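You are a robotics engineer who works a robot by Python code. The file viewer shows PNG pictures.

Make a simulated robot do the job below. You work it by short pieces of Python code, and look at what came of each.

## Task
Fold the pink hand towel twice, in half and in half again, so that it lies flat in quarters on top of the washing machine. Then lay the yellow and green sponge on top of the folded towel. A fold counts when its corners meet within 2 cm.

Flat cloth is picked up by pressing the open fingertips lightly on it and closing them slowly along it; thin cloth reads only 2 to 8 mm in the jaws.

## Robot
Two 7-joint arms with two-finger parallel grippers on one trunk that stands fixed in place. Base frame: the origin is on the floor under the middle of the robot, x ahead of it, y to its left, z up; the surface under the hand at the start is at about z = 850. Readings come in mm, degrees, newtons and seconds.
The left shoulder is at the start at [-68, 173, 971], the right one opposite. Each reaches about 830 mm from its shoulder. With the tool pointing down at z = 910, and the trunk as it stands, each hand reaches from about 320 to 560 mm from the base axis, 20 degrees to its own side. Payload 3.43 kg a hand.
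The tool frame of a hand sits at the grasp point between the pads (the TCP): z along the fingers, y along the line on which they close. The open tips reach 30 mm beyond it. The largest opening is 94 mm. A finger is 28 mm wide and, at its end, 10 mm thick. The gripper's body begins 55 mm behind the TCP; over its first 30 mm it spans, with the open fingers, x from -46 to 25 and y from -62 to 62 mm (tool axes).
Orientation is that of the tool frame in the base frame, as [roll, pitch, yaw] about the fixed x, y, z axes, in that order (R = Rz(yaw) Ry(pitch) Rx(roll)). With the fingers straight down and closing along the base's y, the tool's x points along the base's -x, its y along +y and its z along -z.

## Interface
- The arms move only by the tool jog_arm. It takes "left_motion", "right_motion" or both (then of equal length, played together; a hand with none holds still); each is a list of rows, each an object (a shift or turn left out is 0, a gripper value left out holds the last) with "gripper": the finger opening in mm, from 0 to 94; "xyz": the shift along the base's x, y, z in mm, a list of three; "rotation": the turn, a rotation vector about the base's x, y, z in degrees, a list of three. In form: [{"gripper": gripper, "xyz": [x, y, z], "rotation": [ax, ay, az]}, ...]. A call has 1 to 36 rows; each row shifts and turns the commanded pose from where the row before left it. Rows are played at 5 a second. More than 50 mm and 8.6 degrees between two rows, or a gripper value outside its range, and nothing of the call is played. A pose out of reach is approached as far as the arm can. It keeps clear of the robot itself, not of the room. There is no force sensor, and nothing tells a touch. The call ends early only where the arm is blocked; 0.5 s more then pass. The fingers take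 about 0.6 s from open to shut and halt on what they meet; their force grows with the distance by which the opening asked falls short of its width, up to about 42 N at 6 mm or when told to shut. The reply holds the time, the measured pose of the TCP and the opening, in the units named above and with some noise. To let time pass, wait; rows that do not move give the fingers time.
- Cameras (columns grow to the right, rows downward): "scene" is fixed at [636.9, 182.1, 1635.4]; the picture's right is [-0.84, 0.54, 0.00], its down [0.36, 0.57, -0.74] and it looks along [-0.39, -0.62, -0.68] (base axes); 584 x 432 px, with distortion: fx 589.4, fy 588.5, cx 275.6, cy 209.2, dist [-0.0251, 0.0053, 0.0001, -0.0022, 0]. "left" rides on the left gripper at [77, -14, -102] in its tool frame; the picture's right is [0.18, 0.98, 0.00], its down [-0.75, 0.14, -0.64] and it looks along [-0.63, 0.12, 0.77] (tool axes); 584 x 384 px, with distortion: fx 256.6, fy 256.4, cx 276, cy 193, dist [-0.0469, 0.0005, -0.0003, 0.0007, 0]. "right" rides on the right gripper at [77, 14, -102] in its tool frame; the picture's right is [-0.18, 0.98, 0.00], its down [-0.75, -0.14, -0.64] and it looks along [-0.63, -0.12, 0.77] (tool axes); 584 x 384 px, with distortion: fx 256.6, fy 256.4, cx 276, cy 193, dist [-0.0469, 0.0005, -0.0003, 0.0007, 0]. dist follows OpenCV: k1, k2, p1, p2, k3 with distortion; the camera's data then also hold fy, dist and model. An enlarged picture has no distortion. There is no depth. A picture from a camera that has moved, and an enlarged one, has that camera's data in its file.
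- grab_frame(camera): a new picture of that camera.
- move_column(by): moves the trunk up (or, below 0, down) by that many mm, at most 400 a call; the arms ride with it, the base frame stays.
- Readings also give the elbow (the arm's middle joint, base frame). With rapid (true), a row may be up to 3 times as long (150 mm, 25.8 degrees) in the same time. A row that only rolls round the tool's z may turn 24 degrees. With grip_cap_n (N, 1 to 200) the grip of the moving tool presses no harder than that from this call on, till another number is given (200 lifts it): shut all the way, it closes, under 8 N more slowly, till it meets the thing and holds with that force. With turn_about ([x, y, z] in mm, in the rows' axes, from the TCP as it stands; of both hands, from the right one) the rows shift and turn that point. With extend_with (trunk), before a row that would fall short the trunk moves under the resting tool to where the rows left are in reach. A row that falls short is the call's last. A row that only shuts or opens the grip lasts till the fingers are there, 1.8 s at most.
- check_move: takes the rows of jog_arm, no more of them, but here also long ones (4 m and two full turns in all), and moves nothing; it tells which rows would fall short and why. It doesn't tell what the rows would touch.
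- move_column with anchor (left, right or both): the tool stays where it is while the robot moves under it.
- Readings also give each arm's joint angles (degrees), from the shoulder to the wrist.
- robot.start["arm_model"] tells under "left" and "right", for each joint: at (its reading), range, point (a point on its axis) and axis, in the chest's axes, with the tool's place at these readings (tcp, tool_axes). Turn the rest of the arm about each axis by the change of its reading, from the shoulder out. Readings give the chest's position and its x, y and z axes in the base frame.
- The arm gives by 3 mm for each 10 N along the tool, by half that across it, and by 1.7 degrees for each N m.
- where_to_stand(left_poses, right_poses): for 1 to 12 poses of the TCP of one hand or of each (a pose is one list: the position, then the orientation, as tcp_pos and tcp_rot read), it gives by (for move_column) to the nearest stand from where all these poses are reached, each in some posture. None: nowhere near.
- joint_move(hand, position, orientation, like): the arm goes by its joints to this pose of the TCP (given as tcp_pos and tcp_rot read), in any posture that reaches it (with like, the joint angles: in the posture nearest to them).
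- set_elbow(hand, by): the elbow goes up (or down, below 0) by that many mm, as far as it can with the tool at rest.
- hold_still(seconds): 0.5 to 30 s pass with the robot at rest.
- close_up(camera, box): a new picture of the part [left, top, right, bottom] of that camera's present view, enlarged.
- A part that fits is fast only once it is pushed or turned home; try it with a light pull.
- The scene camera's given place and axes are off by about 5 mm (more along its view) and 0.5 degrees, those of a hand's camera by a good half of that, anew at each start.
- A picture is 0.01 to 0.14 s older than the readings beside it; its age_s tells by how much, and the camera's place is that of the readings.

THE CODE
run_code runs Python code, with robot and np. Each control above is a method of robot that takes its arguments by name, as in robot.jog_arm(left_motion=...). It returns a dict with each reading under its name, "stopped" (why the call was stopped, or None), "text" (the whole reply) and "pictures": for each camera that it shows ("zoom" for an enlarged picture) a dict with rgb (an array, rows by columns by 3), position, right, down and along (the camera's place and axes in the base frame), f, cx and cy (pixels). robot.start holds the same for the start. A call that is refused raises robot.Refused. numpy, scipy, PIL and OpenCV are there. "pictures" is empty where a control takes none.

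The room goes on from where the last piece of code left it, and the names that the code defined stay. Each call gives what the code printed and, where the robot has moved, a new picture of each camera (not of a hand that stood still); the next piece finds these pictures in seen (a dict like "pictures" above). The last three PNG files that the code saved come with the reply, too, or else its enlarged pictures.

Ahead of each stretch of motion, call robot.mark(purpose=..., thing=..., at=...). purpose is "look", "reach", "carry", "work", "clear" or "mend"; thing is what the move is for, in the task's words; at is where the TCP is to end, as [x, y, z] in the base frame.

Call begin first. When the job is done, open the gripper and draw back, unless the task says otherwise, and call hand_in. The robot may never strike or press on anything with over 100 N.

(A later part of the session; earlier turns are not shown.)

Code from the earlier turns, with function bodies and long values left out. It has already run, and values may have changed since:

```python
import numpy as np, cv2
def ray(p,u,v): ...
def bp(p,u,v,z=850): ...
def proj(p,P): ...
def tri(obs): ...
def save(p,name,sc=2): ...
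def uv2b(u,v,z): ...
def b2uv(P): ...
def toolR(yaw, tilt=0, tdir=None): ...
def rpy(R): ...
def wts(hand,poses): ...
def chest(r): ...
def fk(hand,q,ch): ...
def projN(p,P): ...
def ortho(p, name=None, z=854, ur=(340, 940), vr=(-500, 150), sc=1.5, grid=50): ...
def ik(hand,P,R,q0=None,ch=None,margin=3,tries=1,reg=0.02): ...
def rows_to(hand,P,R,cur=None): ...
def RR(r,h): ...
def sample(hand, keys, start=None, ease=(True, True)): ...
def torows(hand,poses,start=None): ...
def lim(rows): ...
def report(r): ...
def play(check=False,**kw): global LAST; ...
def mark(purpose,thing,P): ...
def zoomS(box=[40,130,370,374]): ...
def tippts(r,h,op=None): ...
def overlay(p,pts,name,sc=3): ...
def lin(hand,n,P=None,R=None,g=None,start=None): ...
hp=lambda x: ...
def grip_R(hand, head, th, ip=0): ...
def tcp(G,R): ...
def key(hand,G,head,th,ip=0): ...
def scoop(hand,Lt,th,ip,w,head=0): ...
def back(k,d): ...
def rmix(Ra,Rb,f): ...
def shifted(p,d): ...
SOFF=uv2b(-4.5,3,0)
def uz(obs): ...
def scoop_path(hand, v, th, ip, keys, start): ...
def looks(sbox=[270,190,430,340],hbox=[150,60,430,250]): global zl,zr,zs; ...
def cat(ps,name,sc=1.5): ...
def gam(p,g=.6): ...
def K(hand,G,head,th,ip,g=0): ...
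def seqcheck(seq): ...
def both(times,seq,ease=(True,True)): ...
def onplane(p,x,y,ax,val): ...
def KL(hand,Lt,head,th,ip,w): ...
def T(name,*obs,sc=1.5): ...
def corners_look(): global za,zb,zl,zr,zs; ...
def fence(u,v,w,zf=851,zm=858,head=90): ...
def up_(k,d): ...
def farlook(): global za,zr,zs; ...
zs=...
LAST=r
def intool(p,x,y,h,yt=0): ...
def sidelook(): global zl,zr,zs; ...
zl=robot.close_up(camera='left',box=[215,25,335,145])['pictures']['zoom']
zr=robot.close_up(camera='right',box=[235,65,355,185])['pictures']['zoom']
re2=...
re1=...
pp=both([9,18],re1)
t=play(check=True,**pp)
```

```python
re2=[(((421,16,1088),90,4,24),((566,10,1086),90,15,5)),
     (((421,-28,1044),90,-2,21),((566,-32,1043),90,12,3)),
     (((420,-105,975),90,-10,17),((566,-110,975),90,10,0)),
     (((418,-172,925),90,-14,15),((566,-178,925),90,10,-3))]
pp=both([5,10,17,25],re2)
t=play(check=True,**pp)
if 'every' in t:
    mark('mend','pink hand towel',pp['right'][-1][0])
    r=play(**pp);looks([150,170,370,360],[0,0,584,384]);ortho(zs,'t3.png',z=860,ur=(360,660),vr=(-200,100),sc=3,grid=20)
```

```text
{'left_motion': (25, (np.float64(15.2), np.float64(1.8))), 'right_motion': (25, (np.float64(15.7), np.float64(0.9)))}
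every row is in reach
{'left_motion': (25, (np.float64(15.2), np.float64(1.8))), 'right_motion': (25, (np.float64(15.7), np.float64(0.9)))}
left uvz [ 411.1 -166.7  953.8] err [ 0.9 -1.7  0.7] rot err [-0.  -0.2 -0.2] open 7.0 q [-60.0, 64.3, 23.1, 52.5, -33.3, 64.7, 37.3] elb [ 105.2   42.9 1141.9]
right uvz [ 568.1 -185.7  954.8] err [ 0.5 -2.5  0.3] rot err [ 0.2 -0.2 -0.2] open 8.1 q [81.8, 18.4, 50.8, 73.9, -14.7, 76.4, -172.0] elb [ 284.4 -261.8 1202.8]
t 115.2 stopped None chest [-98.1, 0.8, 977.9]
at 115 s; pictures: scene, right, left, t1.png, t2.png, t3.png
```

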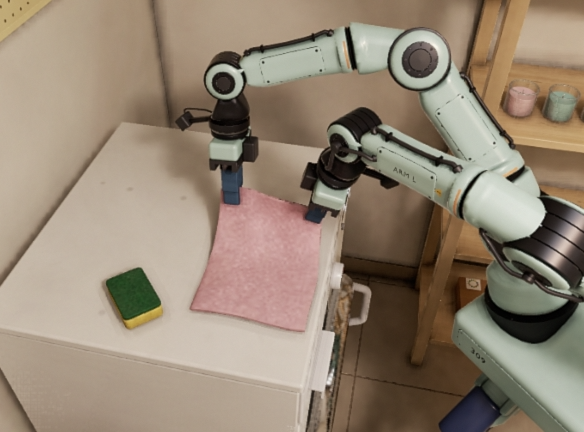

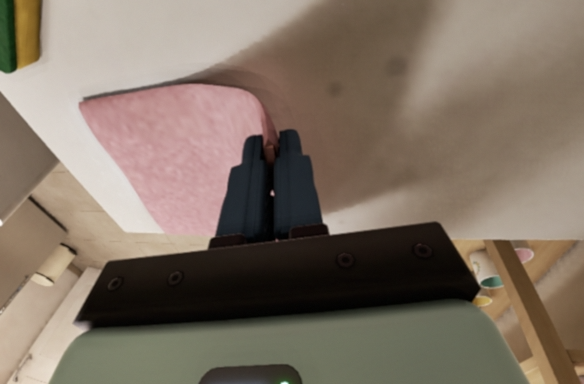

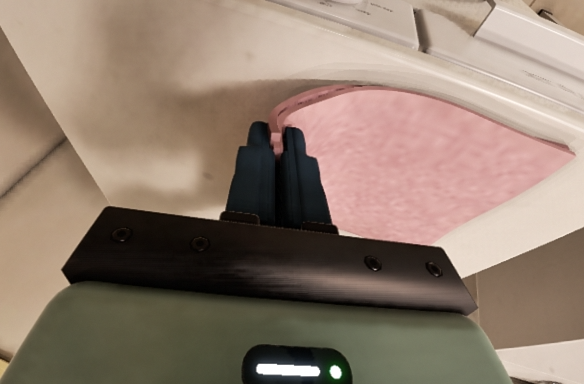

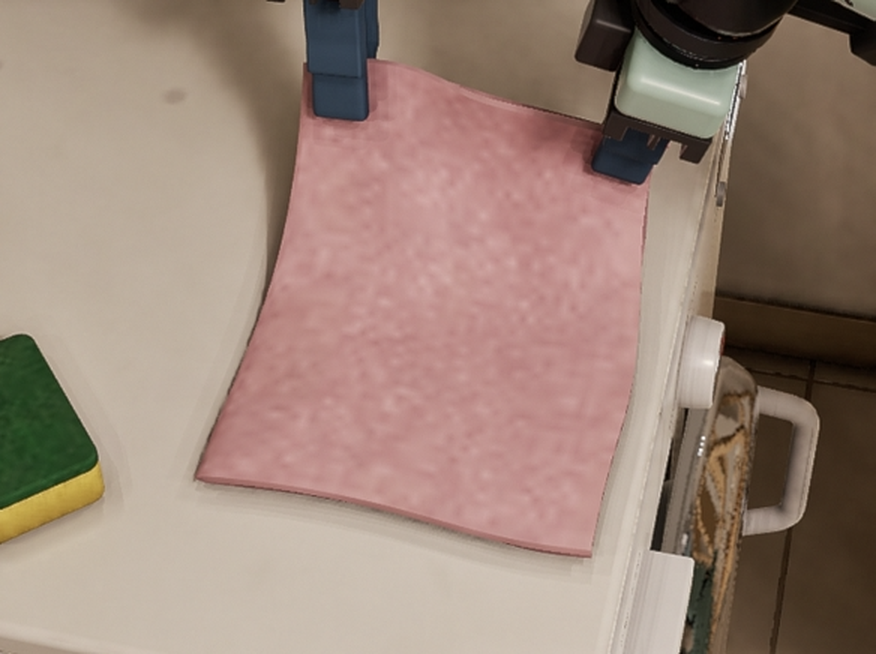

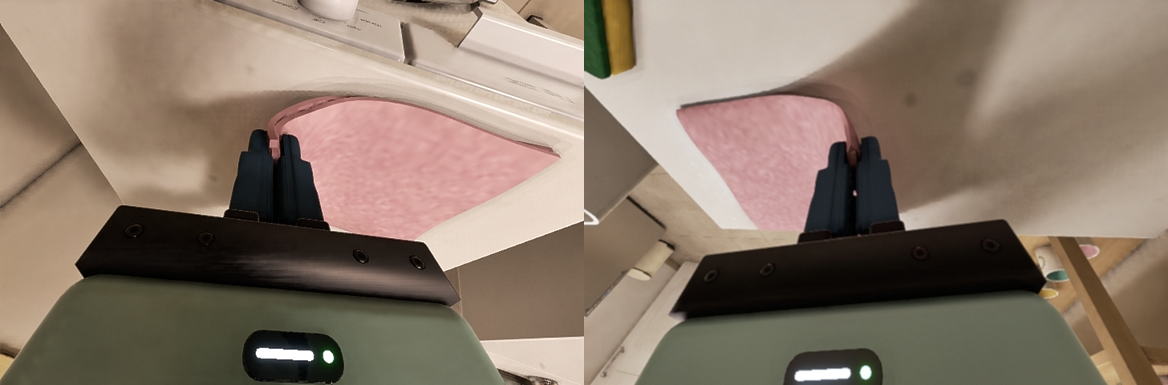

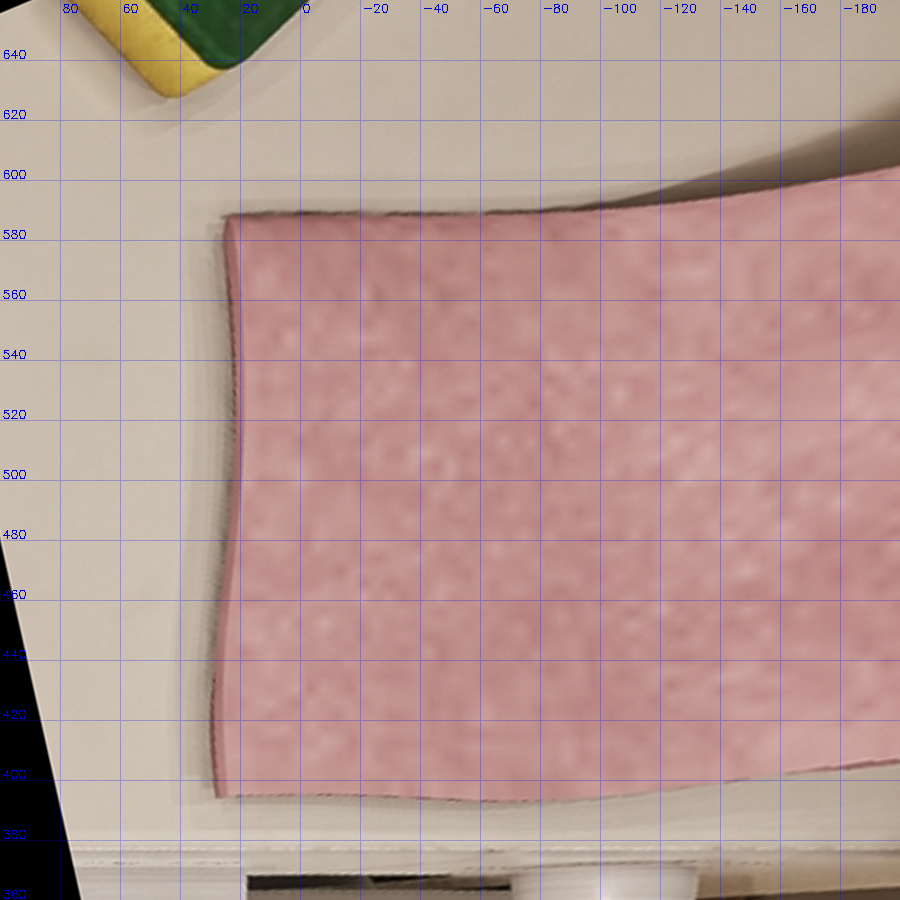

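```python
zc=shifted(robot.close_up(camera='scene',box=[275,305,325,345])['pictures']['zoom'],SOFF)
zl=robot.close_up(camera='left',box=[490,115,584,180])['pictures']['zoom']
cat([gam(zc,.8),zl],'t1.png')
zl2=robot.close_up(camera='left',box=[240,60,584,200])['pictures']['zoom'];save(zl2,'t2.png',2.5)
```

```text
at 115 s; pictures: t1.png, t2.png
```

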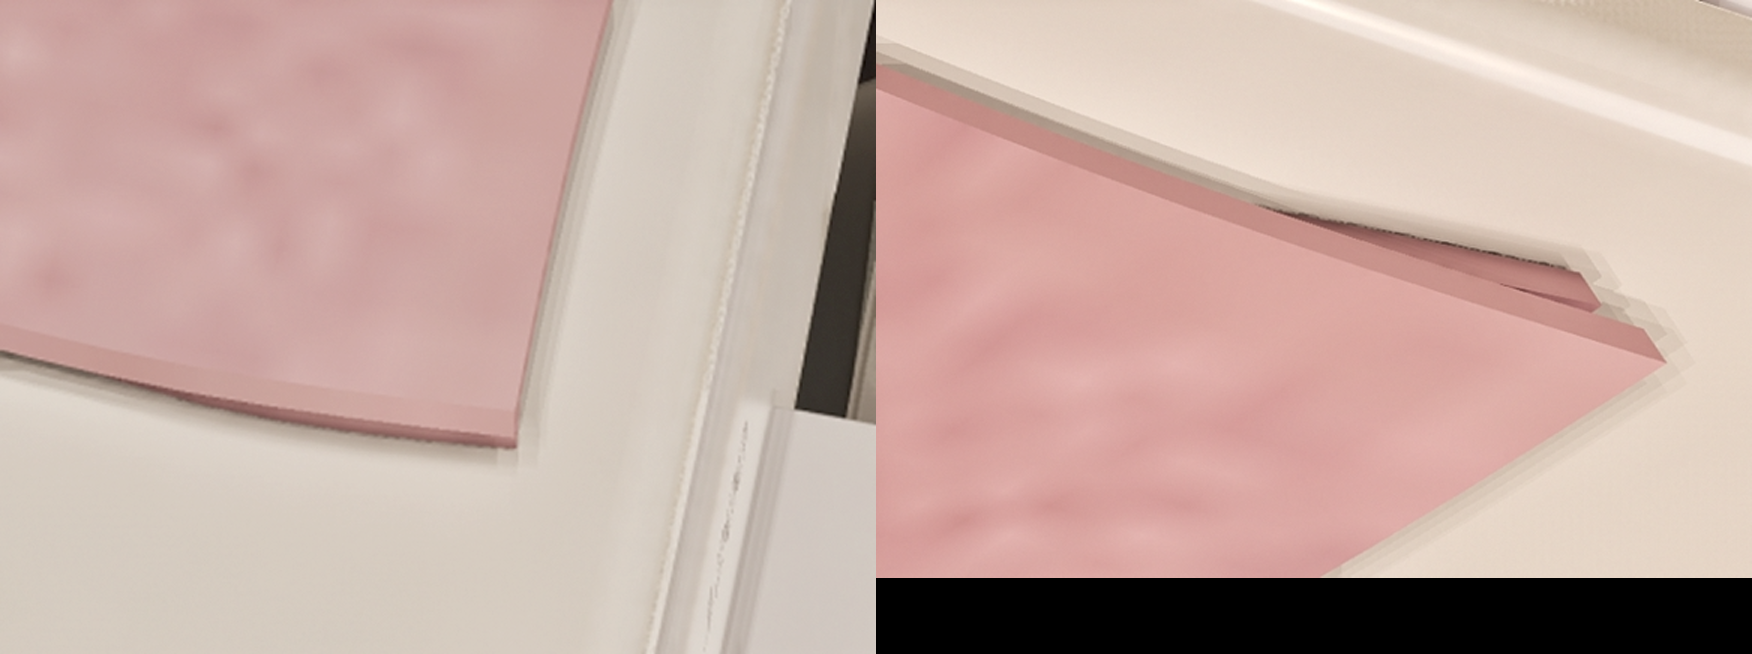

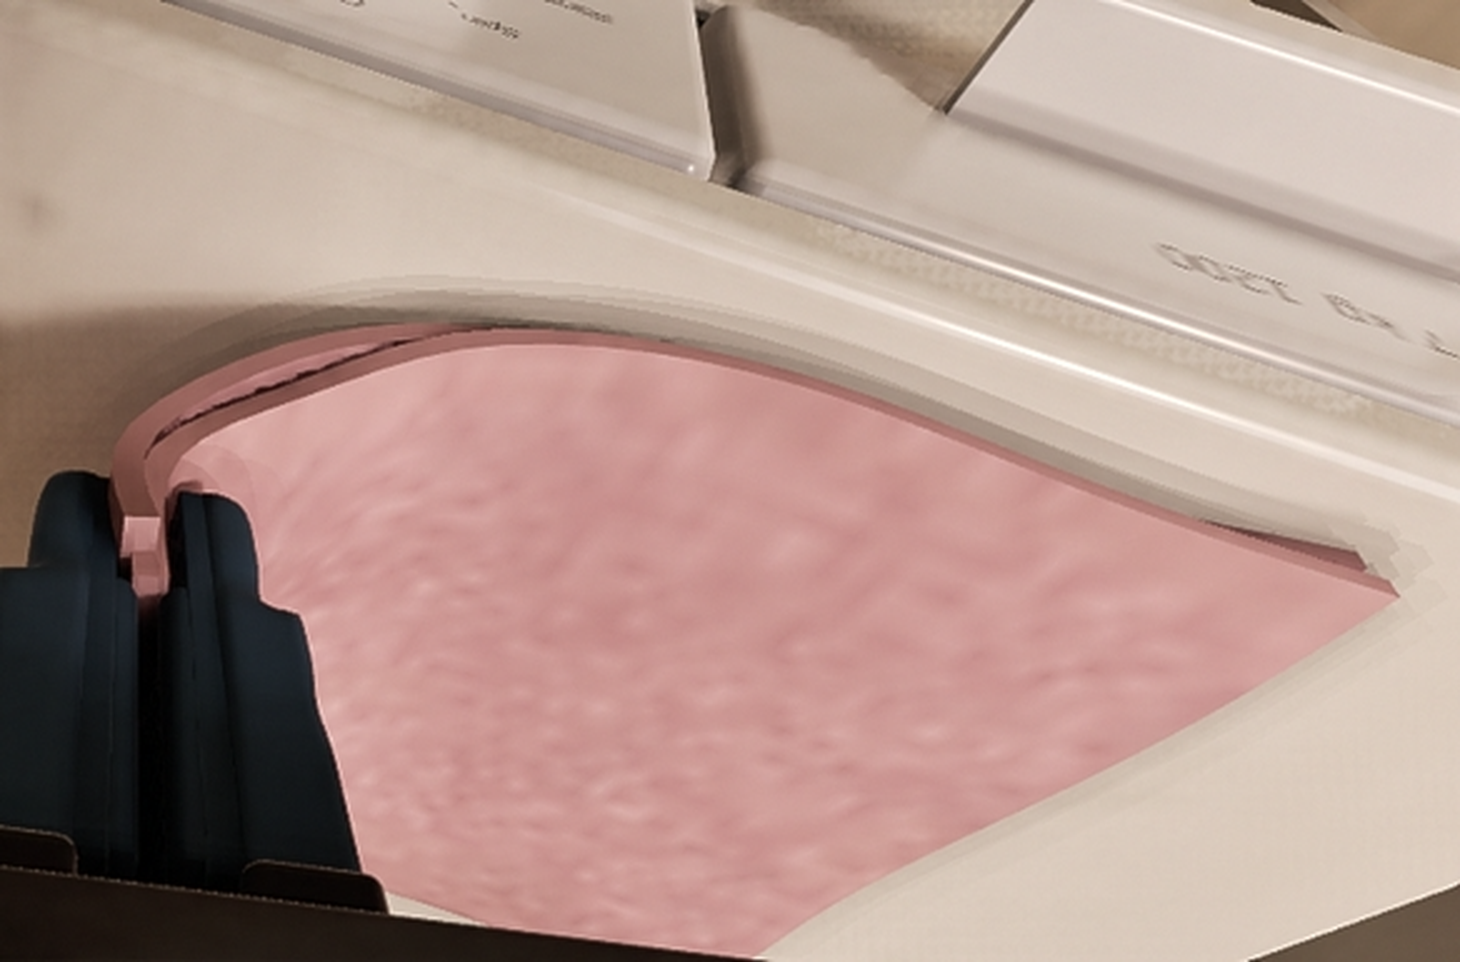

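```python
re3=[(((417,-138,941),90,-24,14),((566,-141,941),90,-10,-3)),
     (((415,-92,946),90,-38,13),((567,-92,947),90,-28,-3))]
pp=both([4,10],re3)
t=play(check=True,**pp)
def sidelook2():
    global zs,zl,zr
    zs=shifted(robot.close_up(camera='scene',box=[170,200,350,350])['pictures']['zoom'],SOFF)
    zl=robot.close_up(camera='left',box=[180,10,480,220])['pictures']['zoom']
    zr=robot.close_up(camera='right',box=[120,30,420,240])['pictures']['zoom']
    save(zs,'t1.png',1.5);cat([zl,gam(zr,.8)],'t2.png');ortho(zs,'t3.png',z=860,ur=(360,660),vr=(-170,80),sc=3,grid=20)
if 'every' in t:
    mark('work','pink hand towel',pp['right'][-1][0])
    r=play(**pp);sidelook2()
```

```text
{'left_motion': (10, (np.float64(13.7), np.float64(3.3))), 'right_motion': (10, (np.float64(16.5), np.float64(6.6)))}
every row is in reach
{'left_motion': (10, (np.float64(13.7), np.float64(3.3))), 'right_motion': (10, (np.float64(16.5), np.float64(6.6)))}
left uvz [408.3 -75.  969.9] err [ 0.  -0.9  0.9] rot err [ 0.2 -0.  -0.2] open 7.0 q [-34.8, 56.6, 37.1, 67.0, -18.1, 55.0, 22.3] elb [  91.5  172.5 1138.3]
right uvz [568.6 -79.8 974.7] err [ 0.  -1.9  1.2] rot err [ 0.3 -0.1 -0.2] open 8.0 q [37.7, 29.7, 39.6, 62.0, -56.9, 103.9, -139.8] elb [ 336.7 -158.3 1162.5]
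t 117.8 stopped None chest [-98.1, 0.8, 977.8]
at 118 s; pictures: scene, right, left, t1.png, t2.png, t3.png
```

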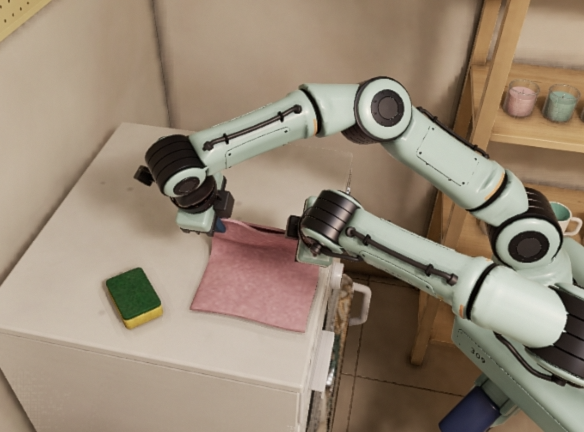

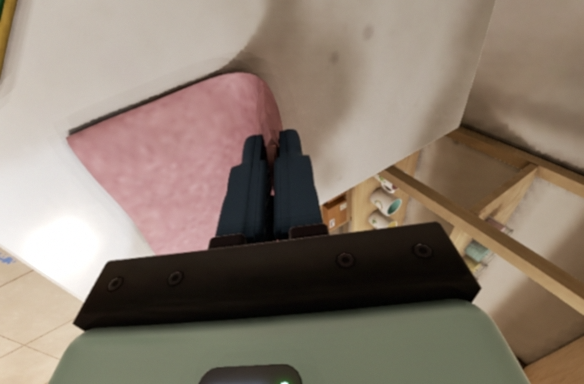

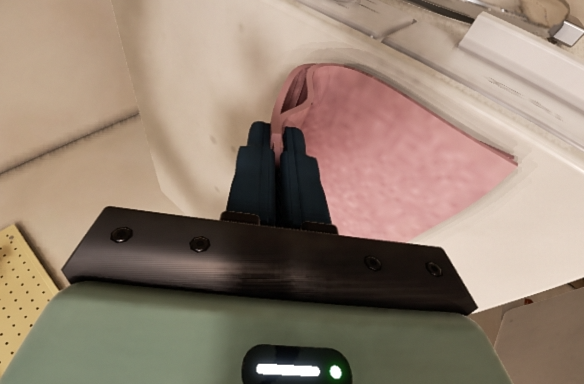

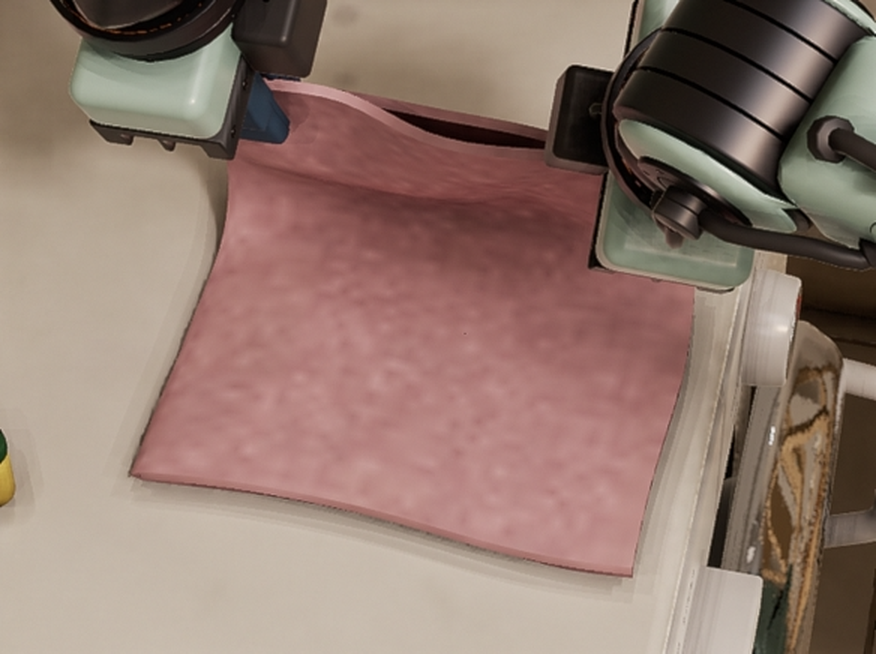

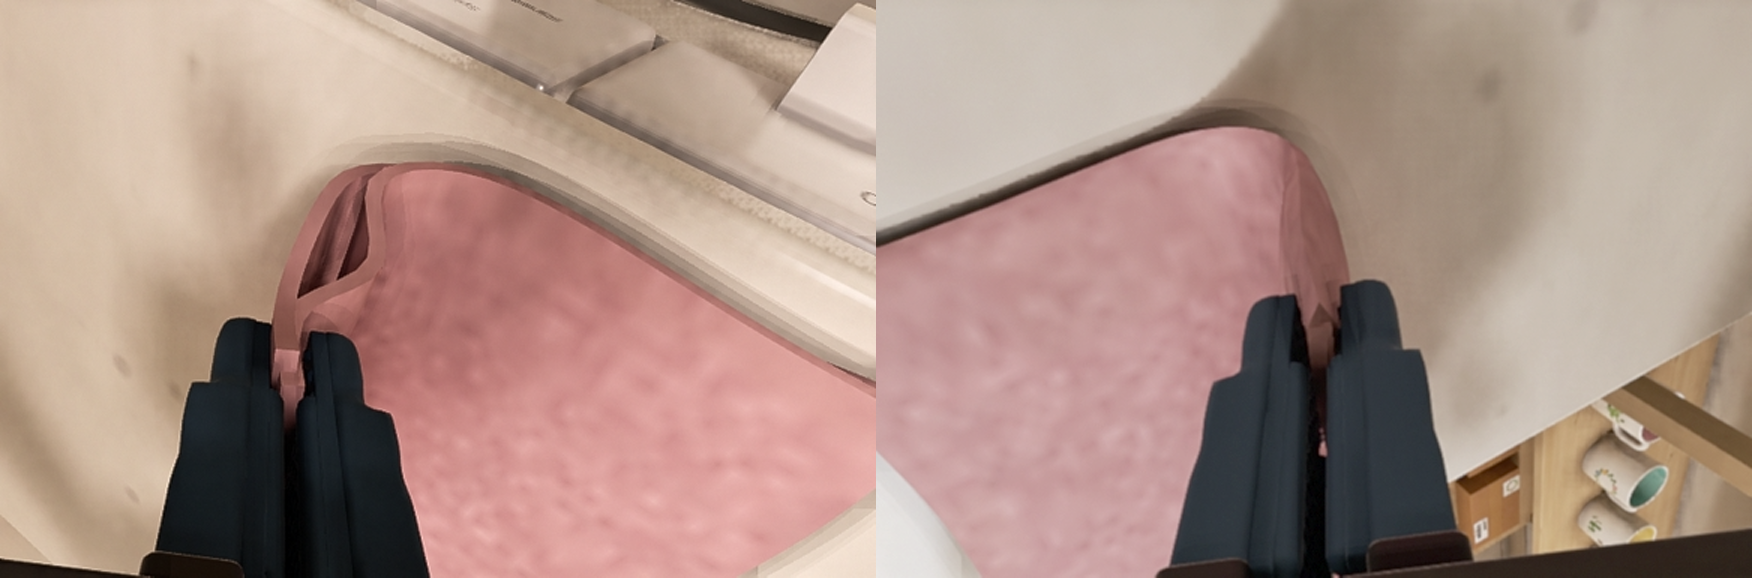

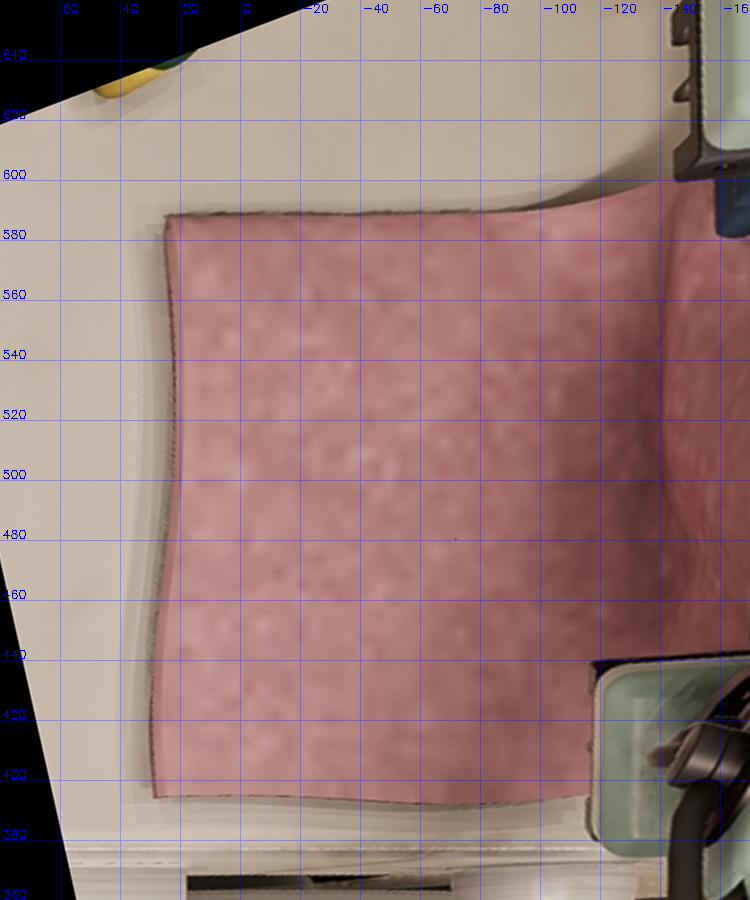

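```python
re4=[(((413,-50,922),90,-48,12),((567,-51,924),90,-38,-3)),
     (((411,-12,892),90,-52,11),((568,-14,895),90,-42,-3))]
pp=both([5,11],re4)
t=play(check=True,**pp)
if 'every' in t:
    mark('work','pink hand towel',pp['right'][-1][0])
    r=play(**pp);sidelook()
```

```text
{'left_motion': (11, (np.float64(14.0), np.float64(2.7))), 'right_motion': (11, (np.float64(13.7), np.float64(2.7)))}
every row is in reach
{'left_motion': (11, (np.float64(14.0), np.float64(2.7))), 'right_motion': (11, (np.float64(13.7), np.float64(2.7)))}
left uvz [405.7  11.  910. ] err [ 0.4 -0.2 -0.1] rot err [-0.2 -0.2  0.1] open 6.3 q [-14.6, 63.6, 46.7, 69.9, -11.6, 54.8, 5.7] elb [  80.6  255.5 1074. ]
right uvz [567.9   4.5 918.1] err [-1.6 -1.5  0.8] rot err [ 0.2  0.1 -0.3] open 8.0 q [14.9, 48.0, 22.0, 44.2, -64.0, 112.8, -136.9] elb [ 353.1  -54.8 1088.8]
t 120.4 stopped None chest [-98.0, 0.8, 978.3]
at 120 s; pictures: scene, right, left, t1.png, t2.png, t3.png
```

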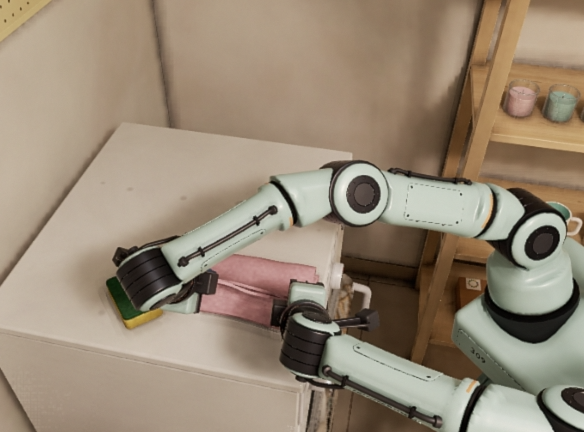

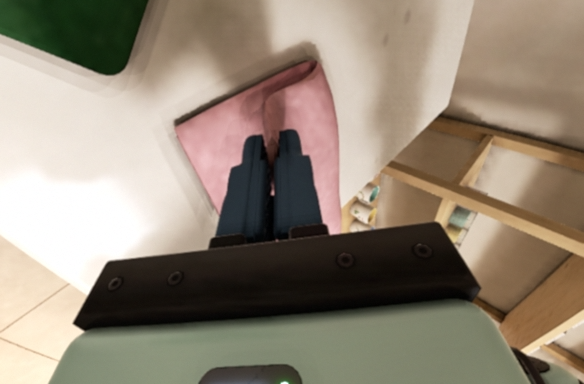

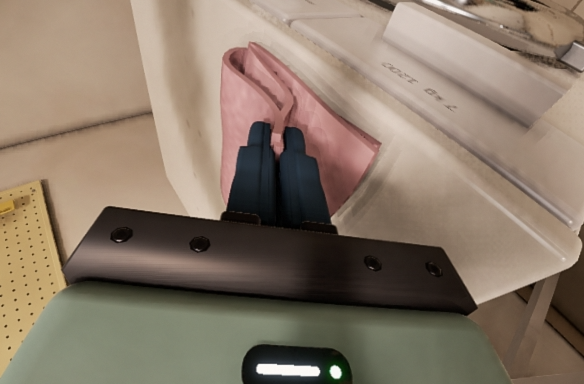

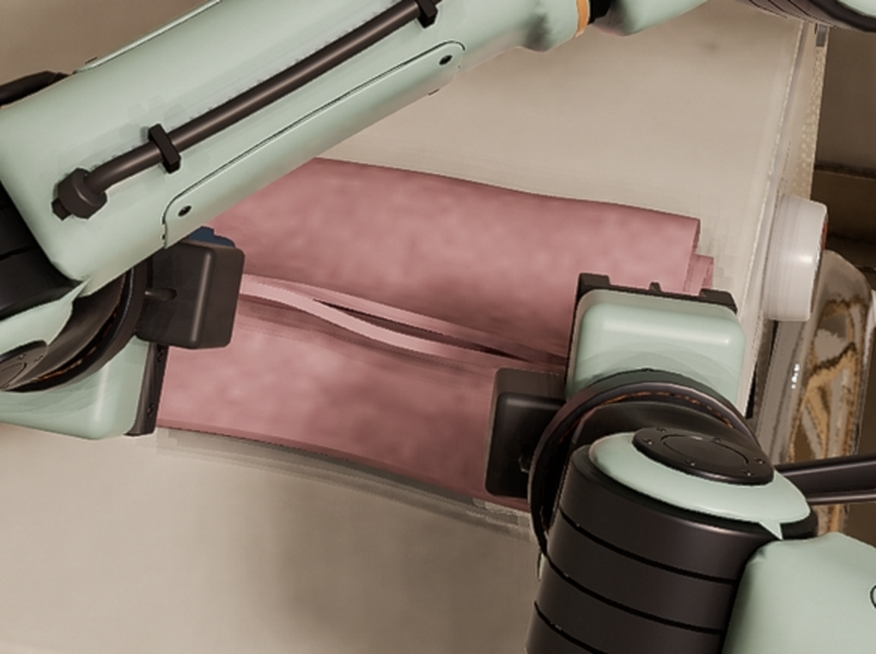

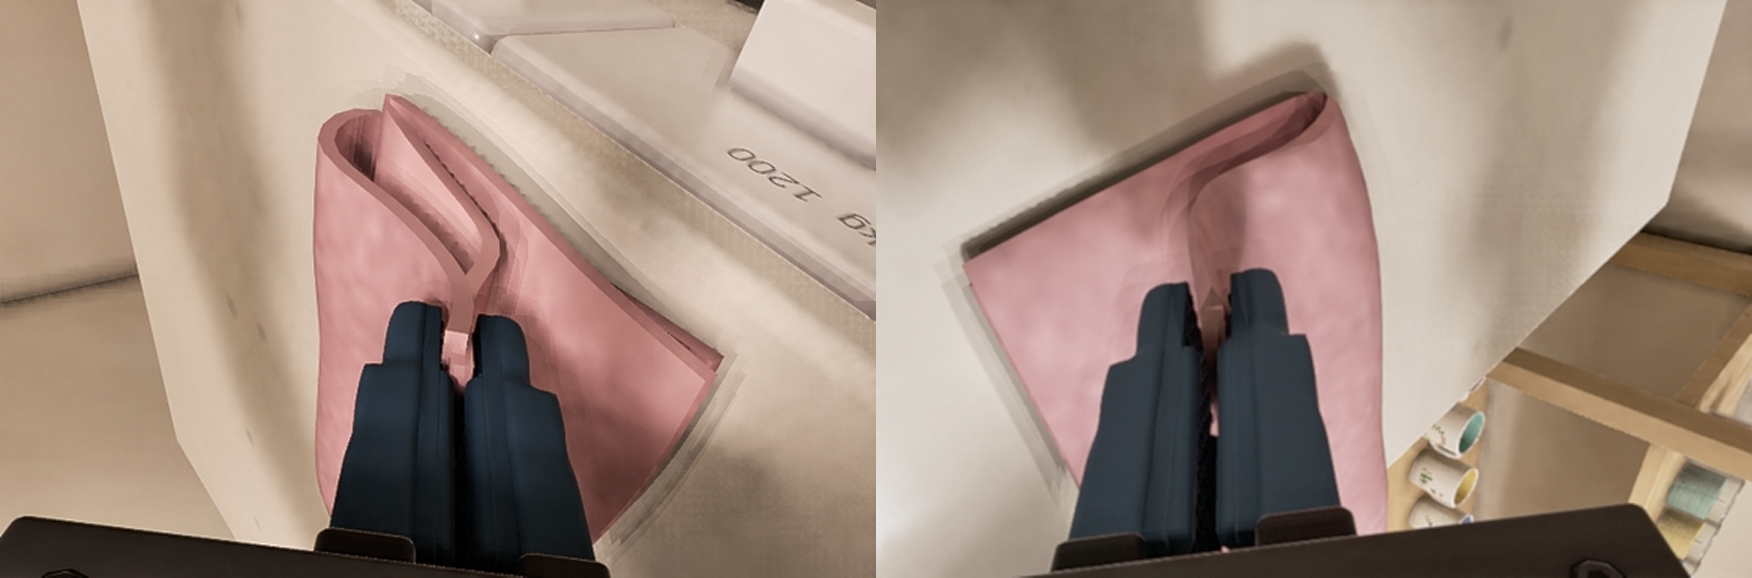

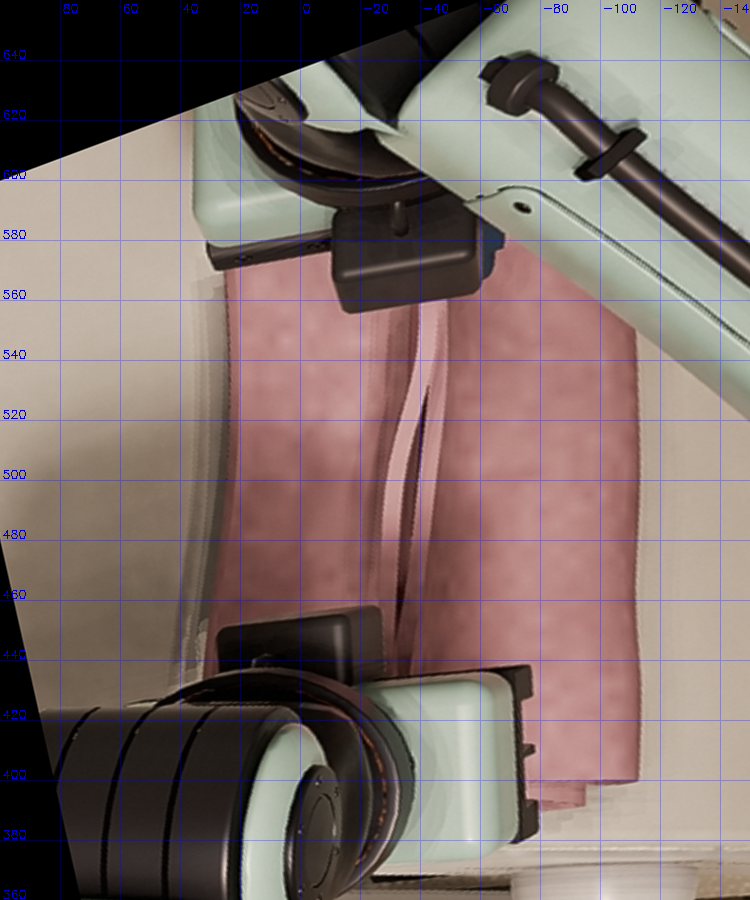

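```python
T('T crease',(zs,713,258),(zl,388,100));T('L apex',(zs,698,220),(zl,322,132))
print('D',onplane(zl,713/1.5,373/1.5,2,860),'A',onplane(zl,722/1.5,360/1.5,2,854.5))
print('fold corner',onplane(zr,(965-876)/1.5,262/1.5,2,860),'fold apex',onplane(zr,(1328-876)/1.5,95/1.5,2,866))
zl2=robot.close_up(camera='left',box=[210,30,400,190])['pictures']['zoom'];save(zl2,'t1.png',2.5)
print('edge T',[onplane(zs,x/1.5,y/1.5,2,860) for x,y in((165,423),(330,447),(520,510))])
```

```text
T crease [390.4 -95.9 860.4] [1.7 1.7]
L apex [396.5 -94.  882.1] [2. 2.]
D [390.1  27.5 860. ] A [390.1  25.5 854.5]
fold corner [593.9  22.5 860. ] fold apex [590.7 -89.7 866. ]
edge T [array([566.9,  23.5, 860. ]), array([507.4,  20.8, 860. ]), array([436.9,  32.3, 860. ])]
at 120 s; pictures: t1.png
```

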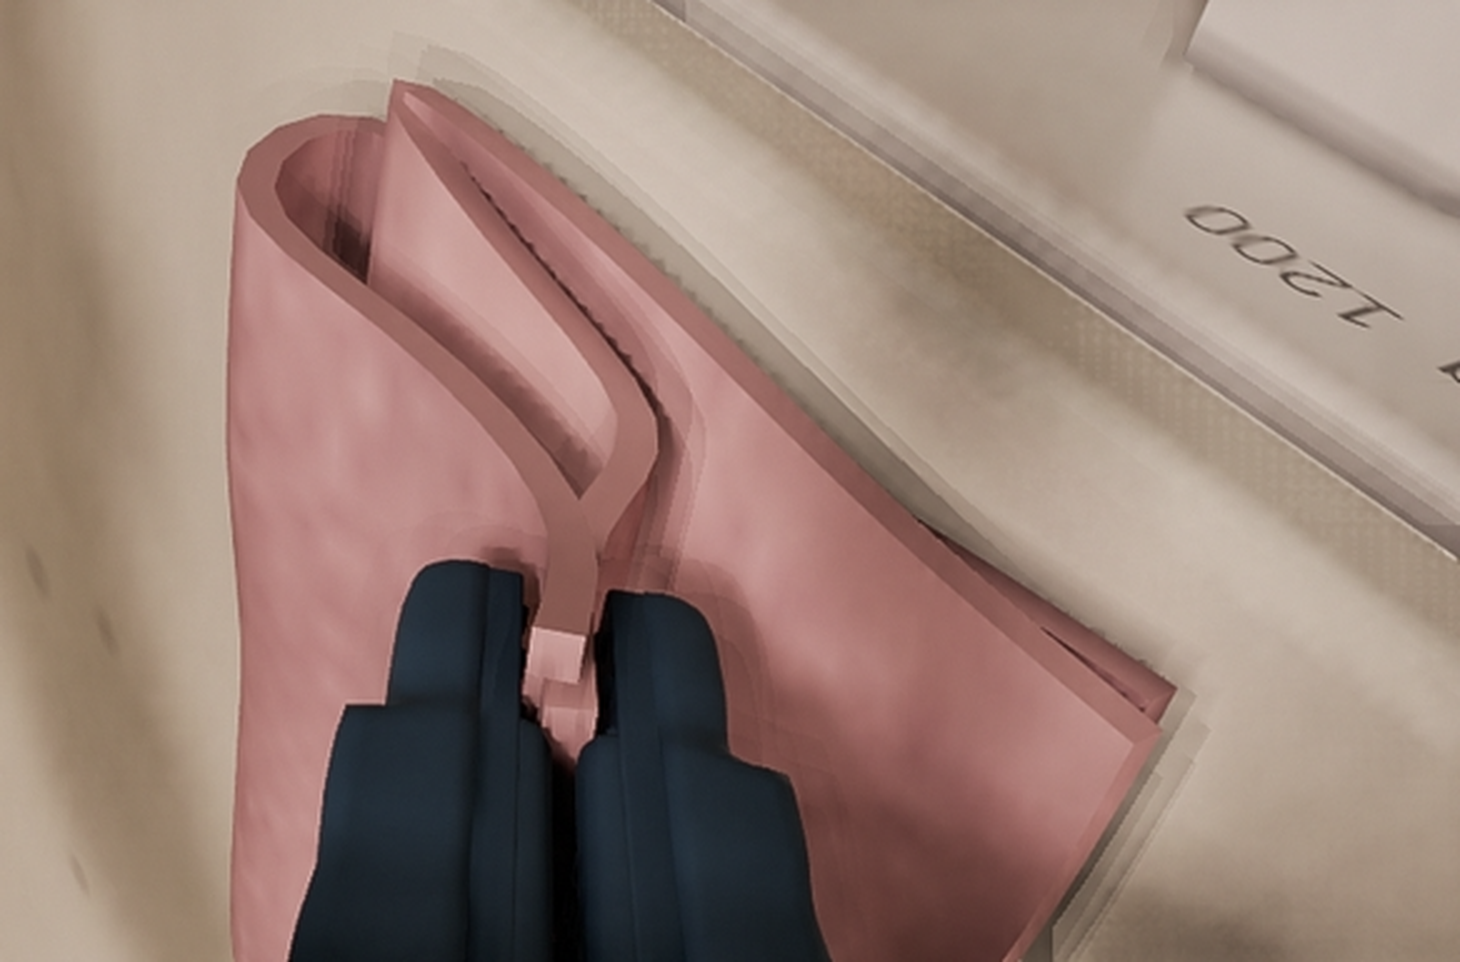

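```python
re5=[(((411,-4,884),90,-54,11),((568,-8,887),90,-41,-3)),
     (((411,3,877),90,-55,11),((568,-3,880),90,-40,-3))]
pp=both([3,7],re5)
t=play(check=True,**pp)
if 'every' in t:
    mark('work','pink hand towel',pp['right'][-1][0])
    r=play(**pp);sidelook()
```

```text
{'left_motion': (7, (np.float64(5.2), np.float64(0.9))), 'right_motion': (7, (np.float64(4.0), np.float64(0.4)))}
every row is in reach
{'left_motion': (7, (np.float64(5.2), np.float64(0.9))), 'right_motion': (7, (np.float64(4.0), np.float64(0.4)))}
left uvz [408.6  26.4 893.5] err [ 3.4 -0.7 -0.4] rot err [-0.3 -0.3  0. ] open 6.4 q [-11.4, 66.1, 47.8, 69.0, -10.4, 55.4, 2.0] elb [  80.5  263.7 1057.4]
right uvz [567.9  14.1 903.1] err [-1.7 -2.2  0.2] rot err [-0.2  0.3 -0.4] open 8.1 q [14.5, 50.0, 22.2, 42.6, -63.3, 111.5, -136.0] elb [ 358.9  -49.4 1077.6]
t 122.3 stopped None chest [-98.1, 0.8, 978.3]
at 122 s; pictures: scene, right, left, t1.png, t2.png, t3.png
```

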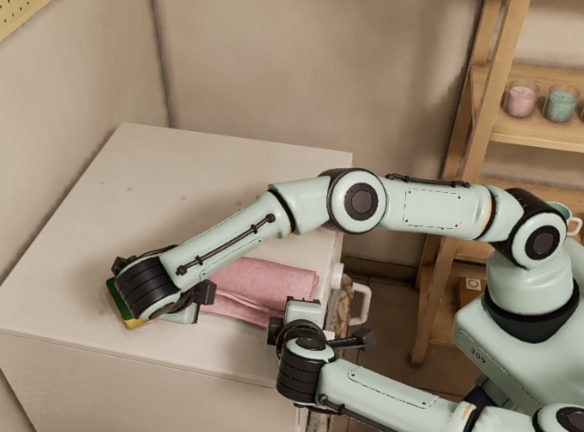

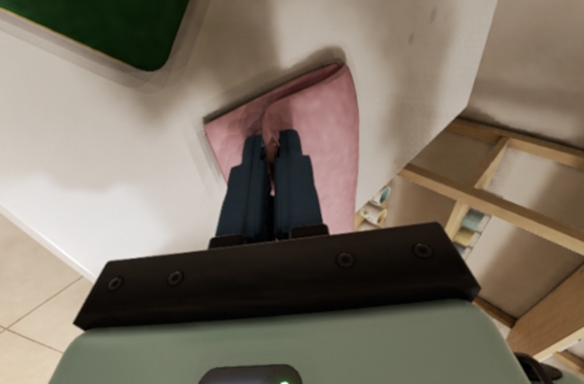

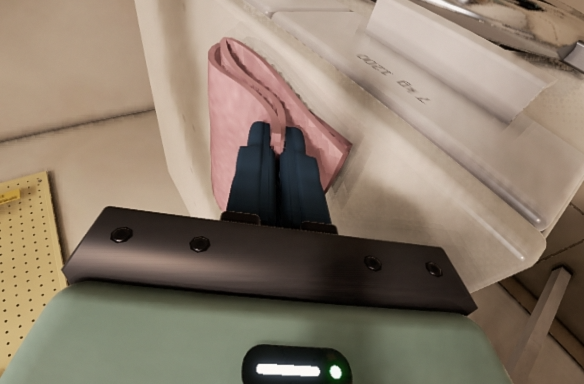

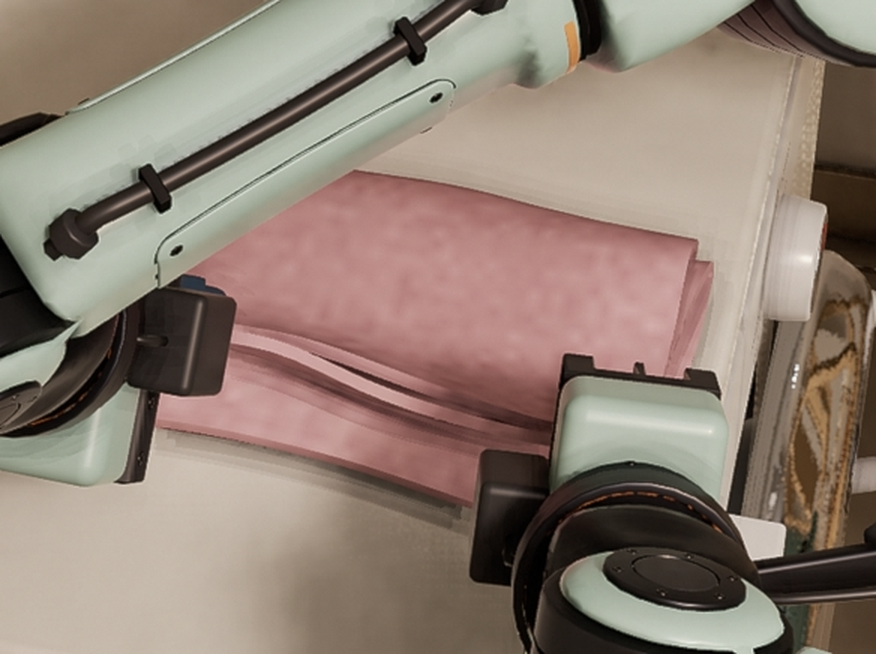

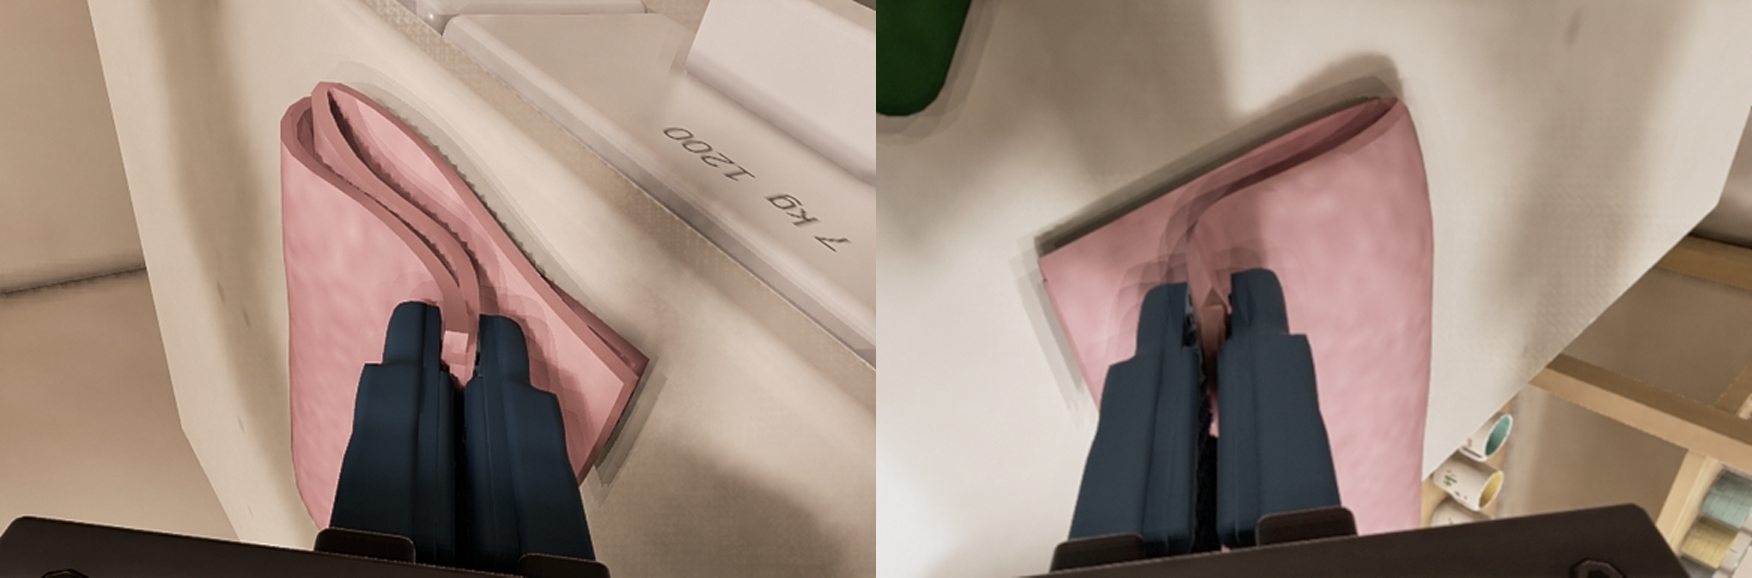

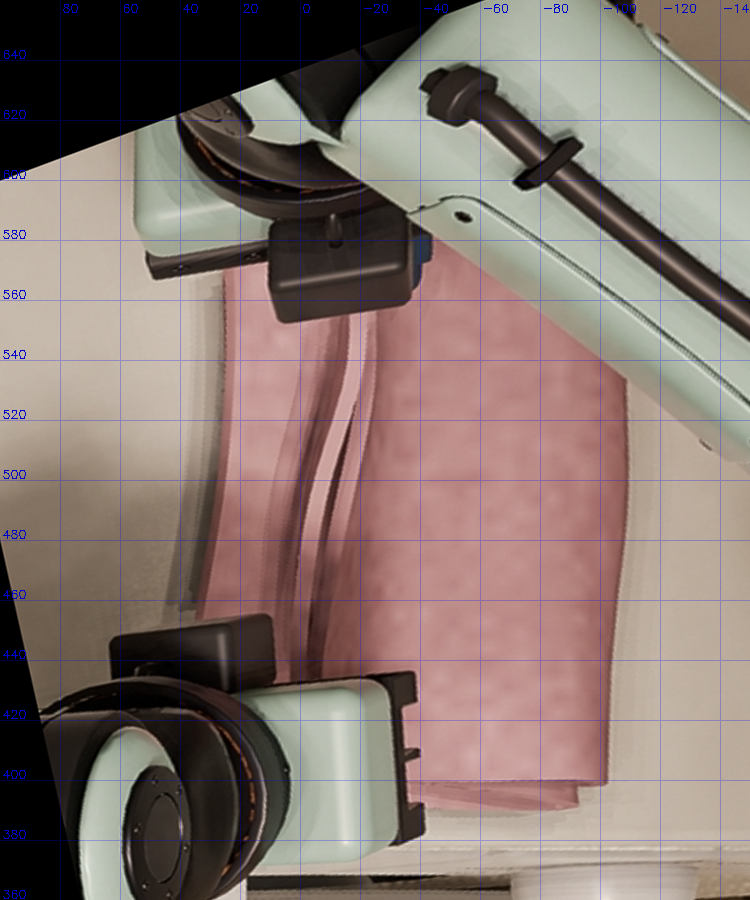

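```python
T('T crease',(zs,713,263),(zl,314,92));T('L apex',(zs,697,241),(zl,282,125))
print('D',onplane(zl,637/1.5,374/1.5,2,860),'A',onplane(zl,649/1.5,361/1.5,2,854.5))
print('fold corner',onplane(zr,(1040-876)/1.5,260/1.5,2,860),'fold apex',onplane(zr,(1398-876)/1.5,98/1.5,2,866))
for h in('left','right'):
    print(h,'tips',b2uv(np.array(LAST[h+'_tcp_pos'])+RR(LAST,h).apply([0,0,30])))
zl2=robot.close_up(camera='left',box=[200,30,380,190])['pictures']['zoom'];save(zl2,'t1.png',2.5)
print('B in tool',[intool(zl,455/1.5,333/1.5,'left',yy) for yy in(-2,0,2)])
print('edge T',[onplane(zs,x/1.5,y/1.5,2,860) for x,y in((165,423),(330,452),(470,498))])
```

```text
T crease [387.7 -83.  873. ] [2.7 2.7]
L apex [394.8 -83.3 882.4] [2. 2.]
D [389.6  33.4 860. ] A [389.7  31.3 854.5]
fold corner [592.4  23.1 860. ] fold apex [587.7 -88.2 866. ]
left tips [414.5   2.2 876.7]
right tips [566.1  -5.3 880.3]
B in tool [array([ 3. , -2. , 50.3]), array([-7.8,  0. , 71.9]), array([-18.6,   2. ,  93.5])]
edge T [array([566.9,  23.5, 860. ]), array([506.9,  22.9, 860. ]), array([454.8,  31.2, 860. ])]
at 122 s; pictures: t1.png
```

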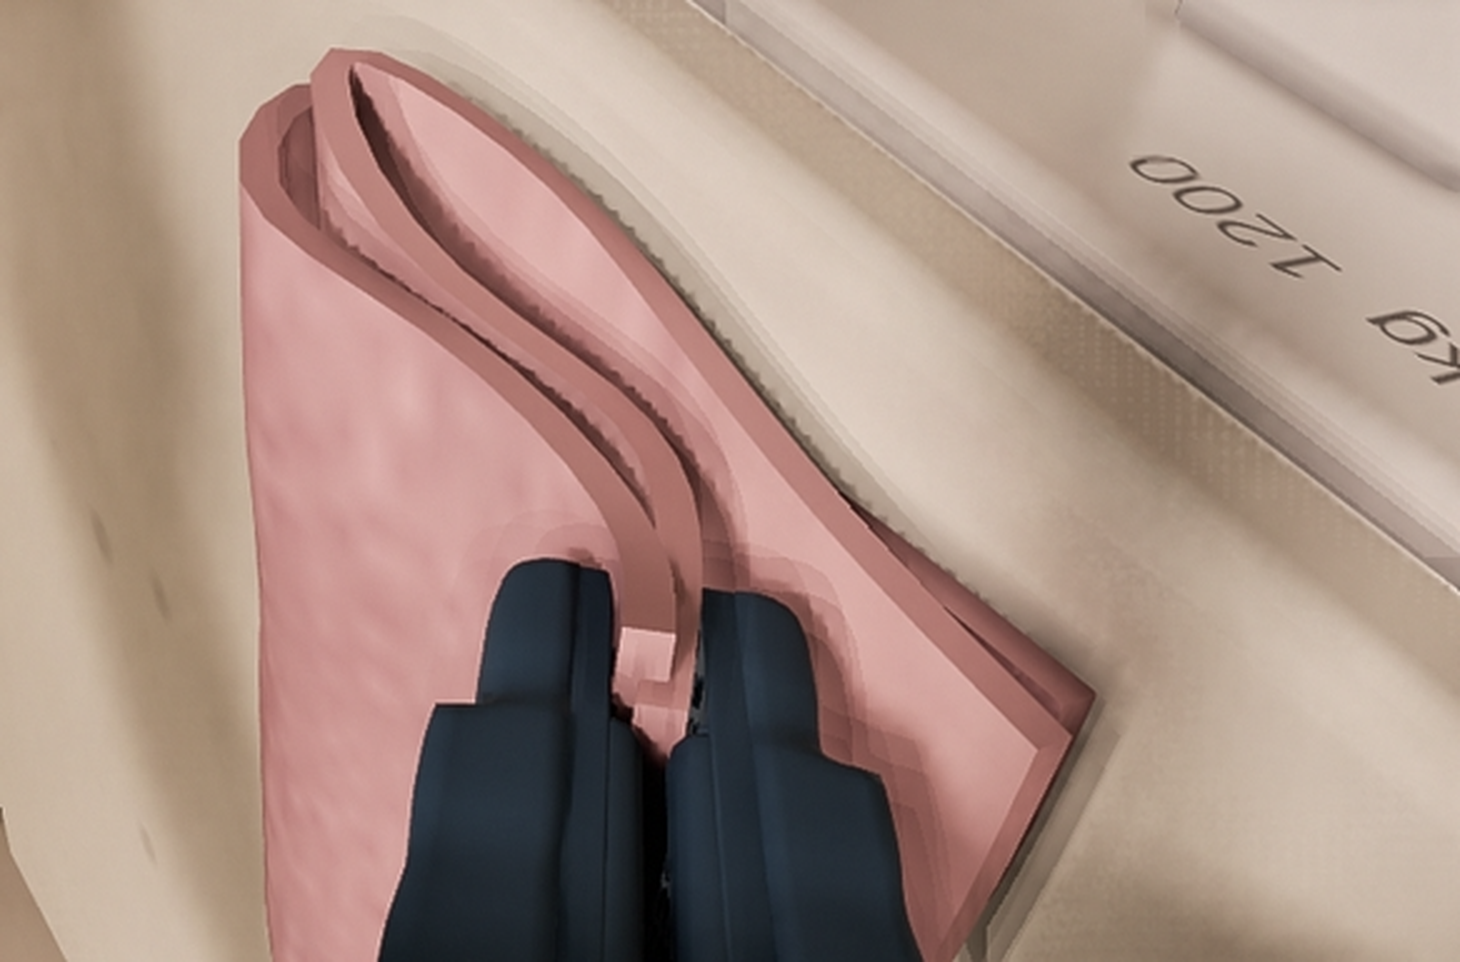

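```python
pl=sample('left',[(3,*K('left',(409,7,875),90,-55,11))])
pr=sample('right',[(3,*K('right',(569,-2,878),90,-40,-3))])
pl2=sample('left',[(4,*KL('left',(409,26,873),90,-55,11,30)),(7,*KL('left',(408,48,880),90,-52,12,44)),(13,*KL('left',(385,75,935),84,-40,18,50))],start=pl[-1])
pr2=sample('right',[(4,*KL('right',(569,19,875),90,-37,0,32)),(7,*KL('right',(569,38,886),90,-32,4,46)),(13,*KL('right',(590,45,945),80,-12,14,60))],start=pr[-1])
t=play(check=True,left=pl+pl2,right=pr+pr2)
if 'every' in t:
    mark('work','pink hand towel',pr[-1][0]);r=play(left=pl,right=pr)
    mark('clear','pink hand towel',pr2[-1][0]);r=play(left=pl2,right=pr2)
    looks([170,230,350,360],[0,0,584,384]);ortho(zs,'t3.png',z=865,ur=(360,660),vr=(-150,100),sc=3,grid=20)
```

```text
{'left_motion': (16, (np.float64(14.8), np.float64(2.9))), 'right_motion': (16, (np.float64(13.2), np.float64(5.2)))}
every row is in reach
{'left_motion': (3, (np.float64(2.4), np.float64(0.0))), 'right_motion': (3, (np.float64(1.2), np.float64(0.0)))}
left uvz [406.2  31.  892.8] err [ 3.  -0.1  0.9] rot err [-0.6 -0.1  0.3] open 6.4 q [-10.6, 66.1, 47.9, 69.5, -10.2, 55.1, 1.6] elb [  81.2  267.2 1053.5]
right uvz [568.6  16.6 901.5] err [-2.  -0.6  0.6] rot err [-0.1  0.3 -0.6] open 8.1 q [14.3, 50.5, 22.1, 41.8, -63.4, 111.7, -136.2] elb [ 353.8  -49.8 1078. ]
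t 123.2 stopped None chest [-98.0, 0.8, 978.3]
{'left_motion': (13, (np.float64(14.8), np.float64(2.9))), 'right_motion': (13, (np.float64(13.2), np.float64(5.2)))}
left uvz [376.1  76.2 974.9] err [0.4 1.  2. ] rot err [ 0.1 -0.1 -0.2] open 49.2 q [-11.3, 49.6, 47.4, 74.8, -16.3, 60.5, 5.3] elb [  35.   271.9 1134. ]
right uvz [579.3  20.7 979.4] err [ 0.5 -2.6 -0.3] rot err [ 0.2 -0.1 -0. ] open 59.7 q [25.3, 26.4, 30.7, 65.0, -51.5, 85.4, -123.1] elb [ 321.9 -134.4 1182.4]
t 126.6 stopped None chest [-97.7, 0.2, 977.3]
at 127 s; pictures: scene, right, left, t1.png, t2.png, t3.png
```

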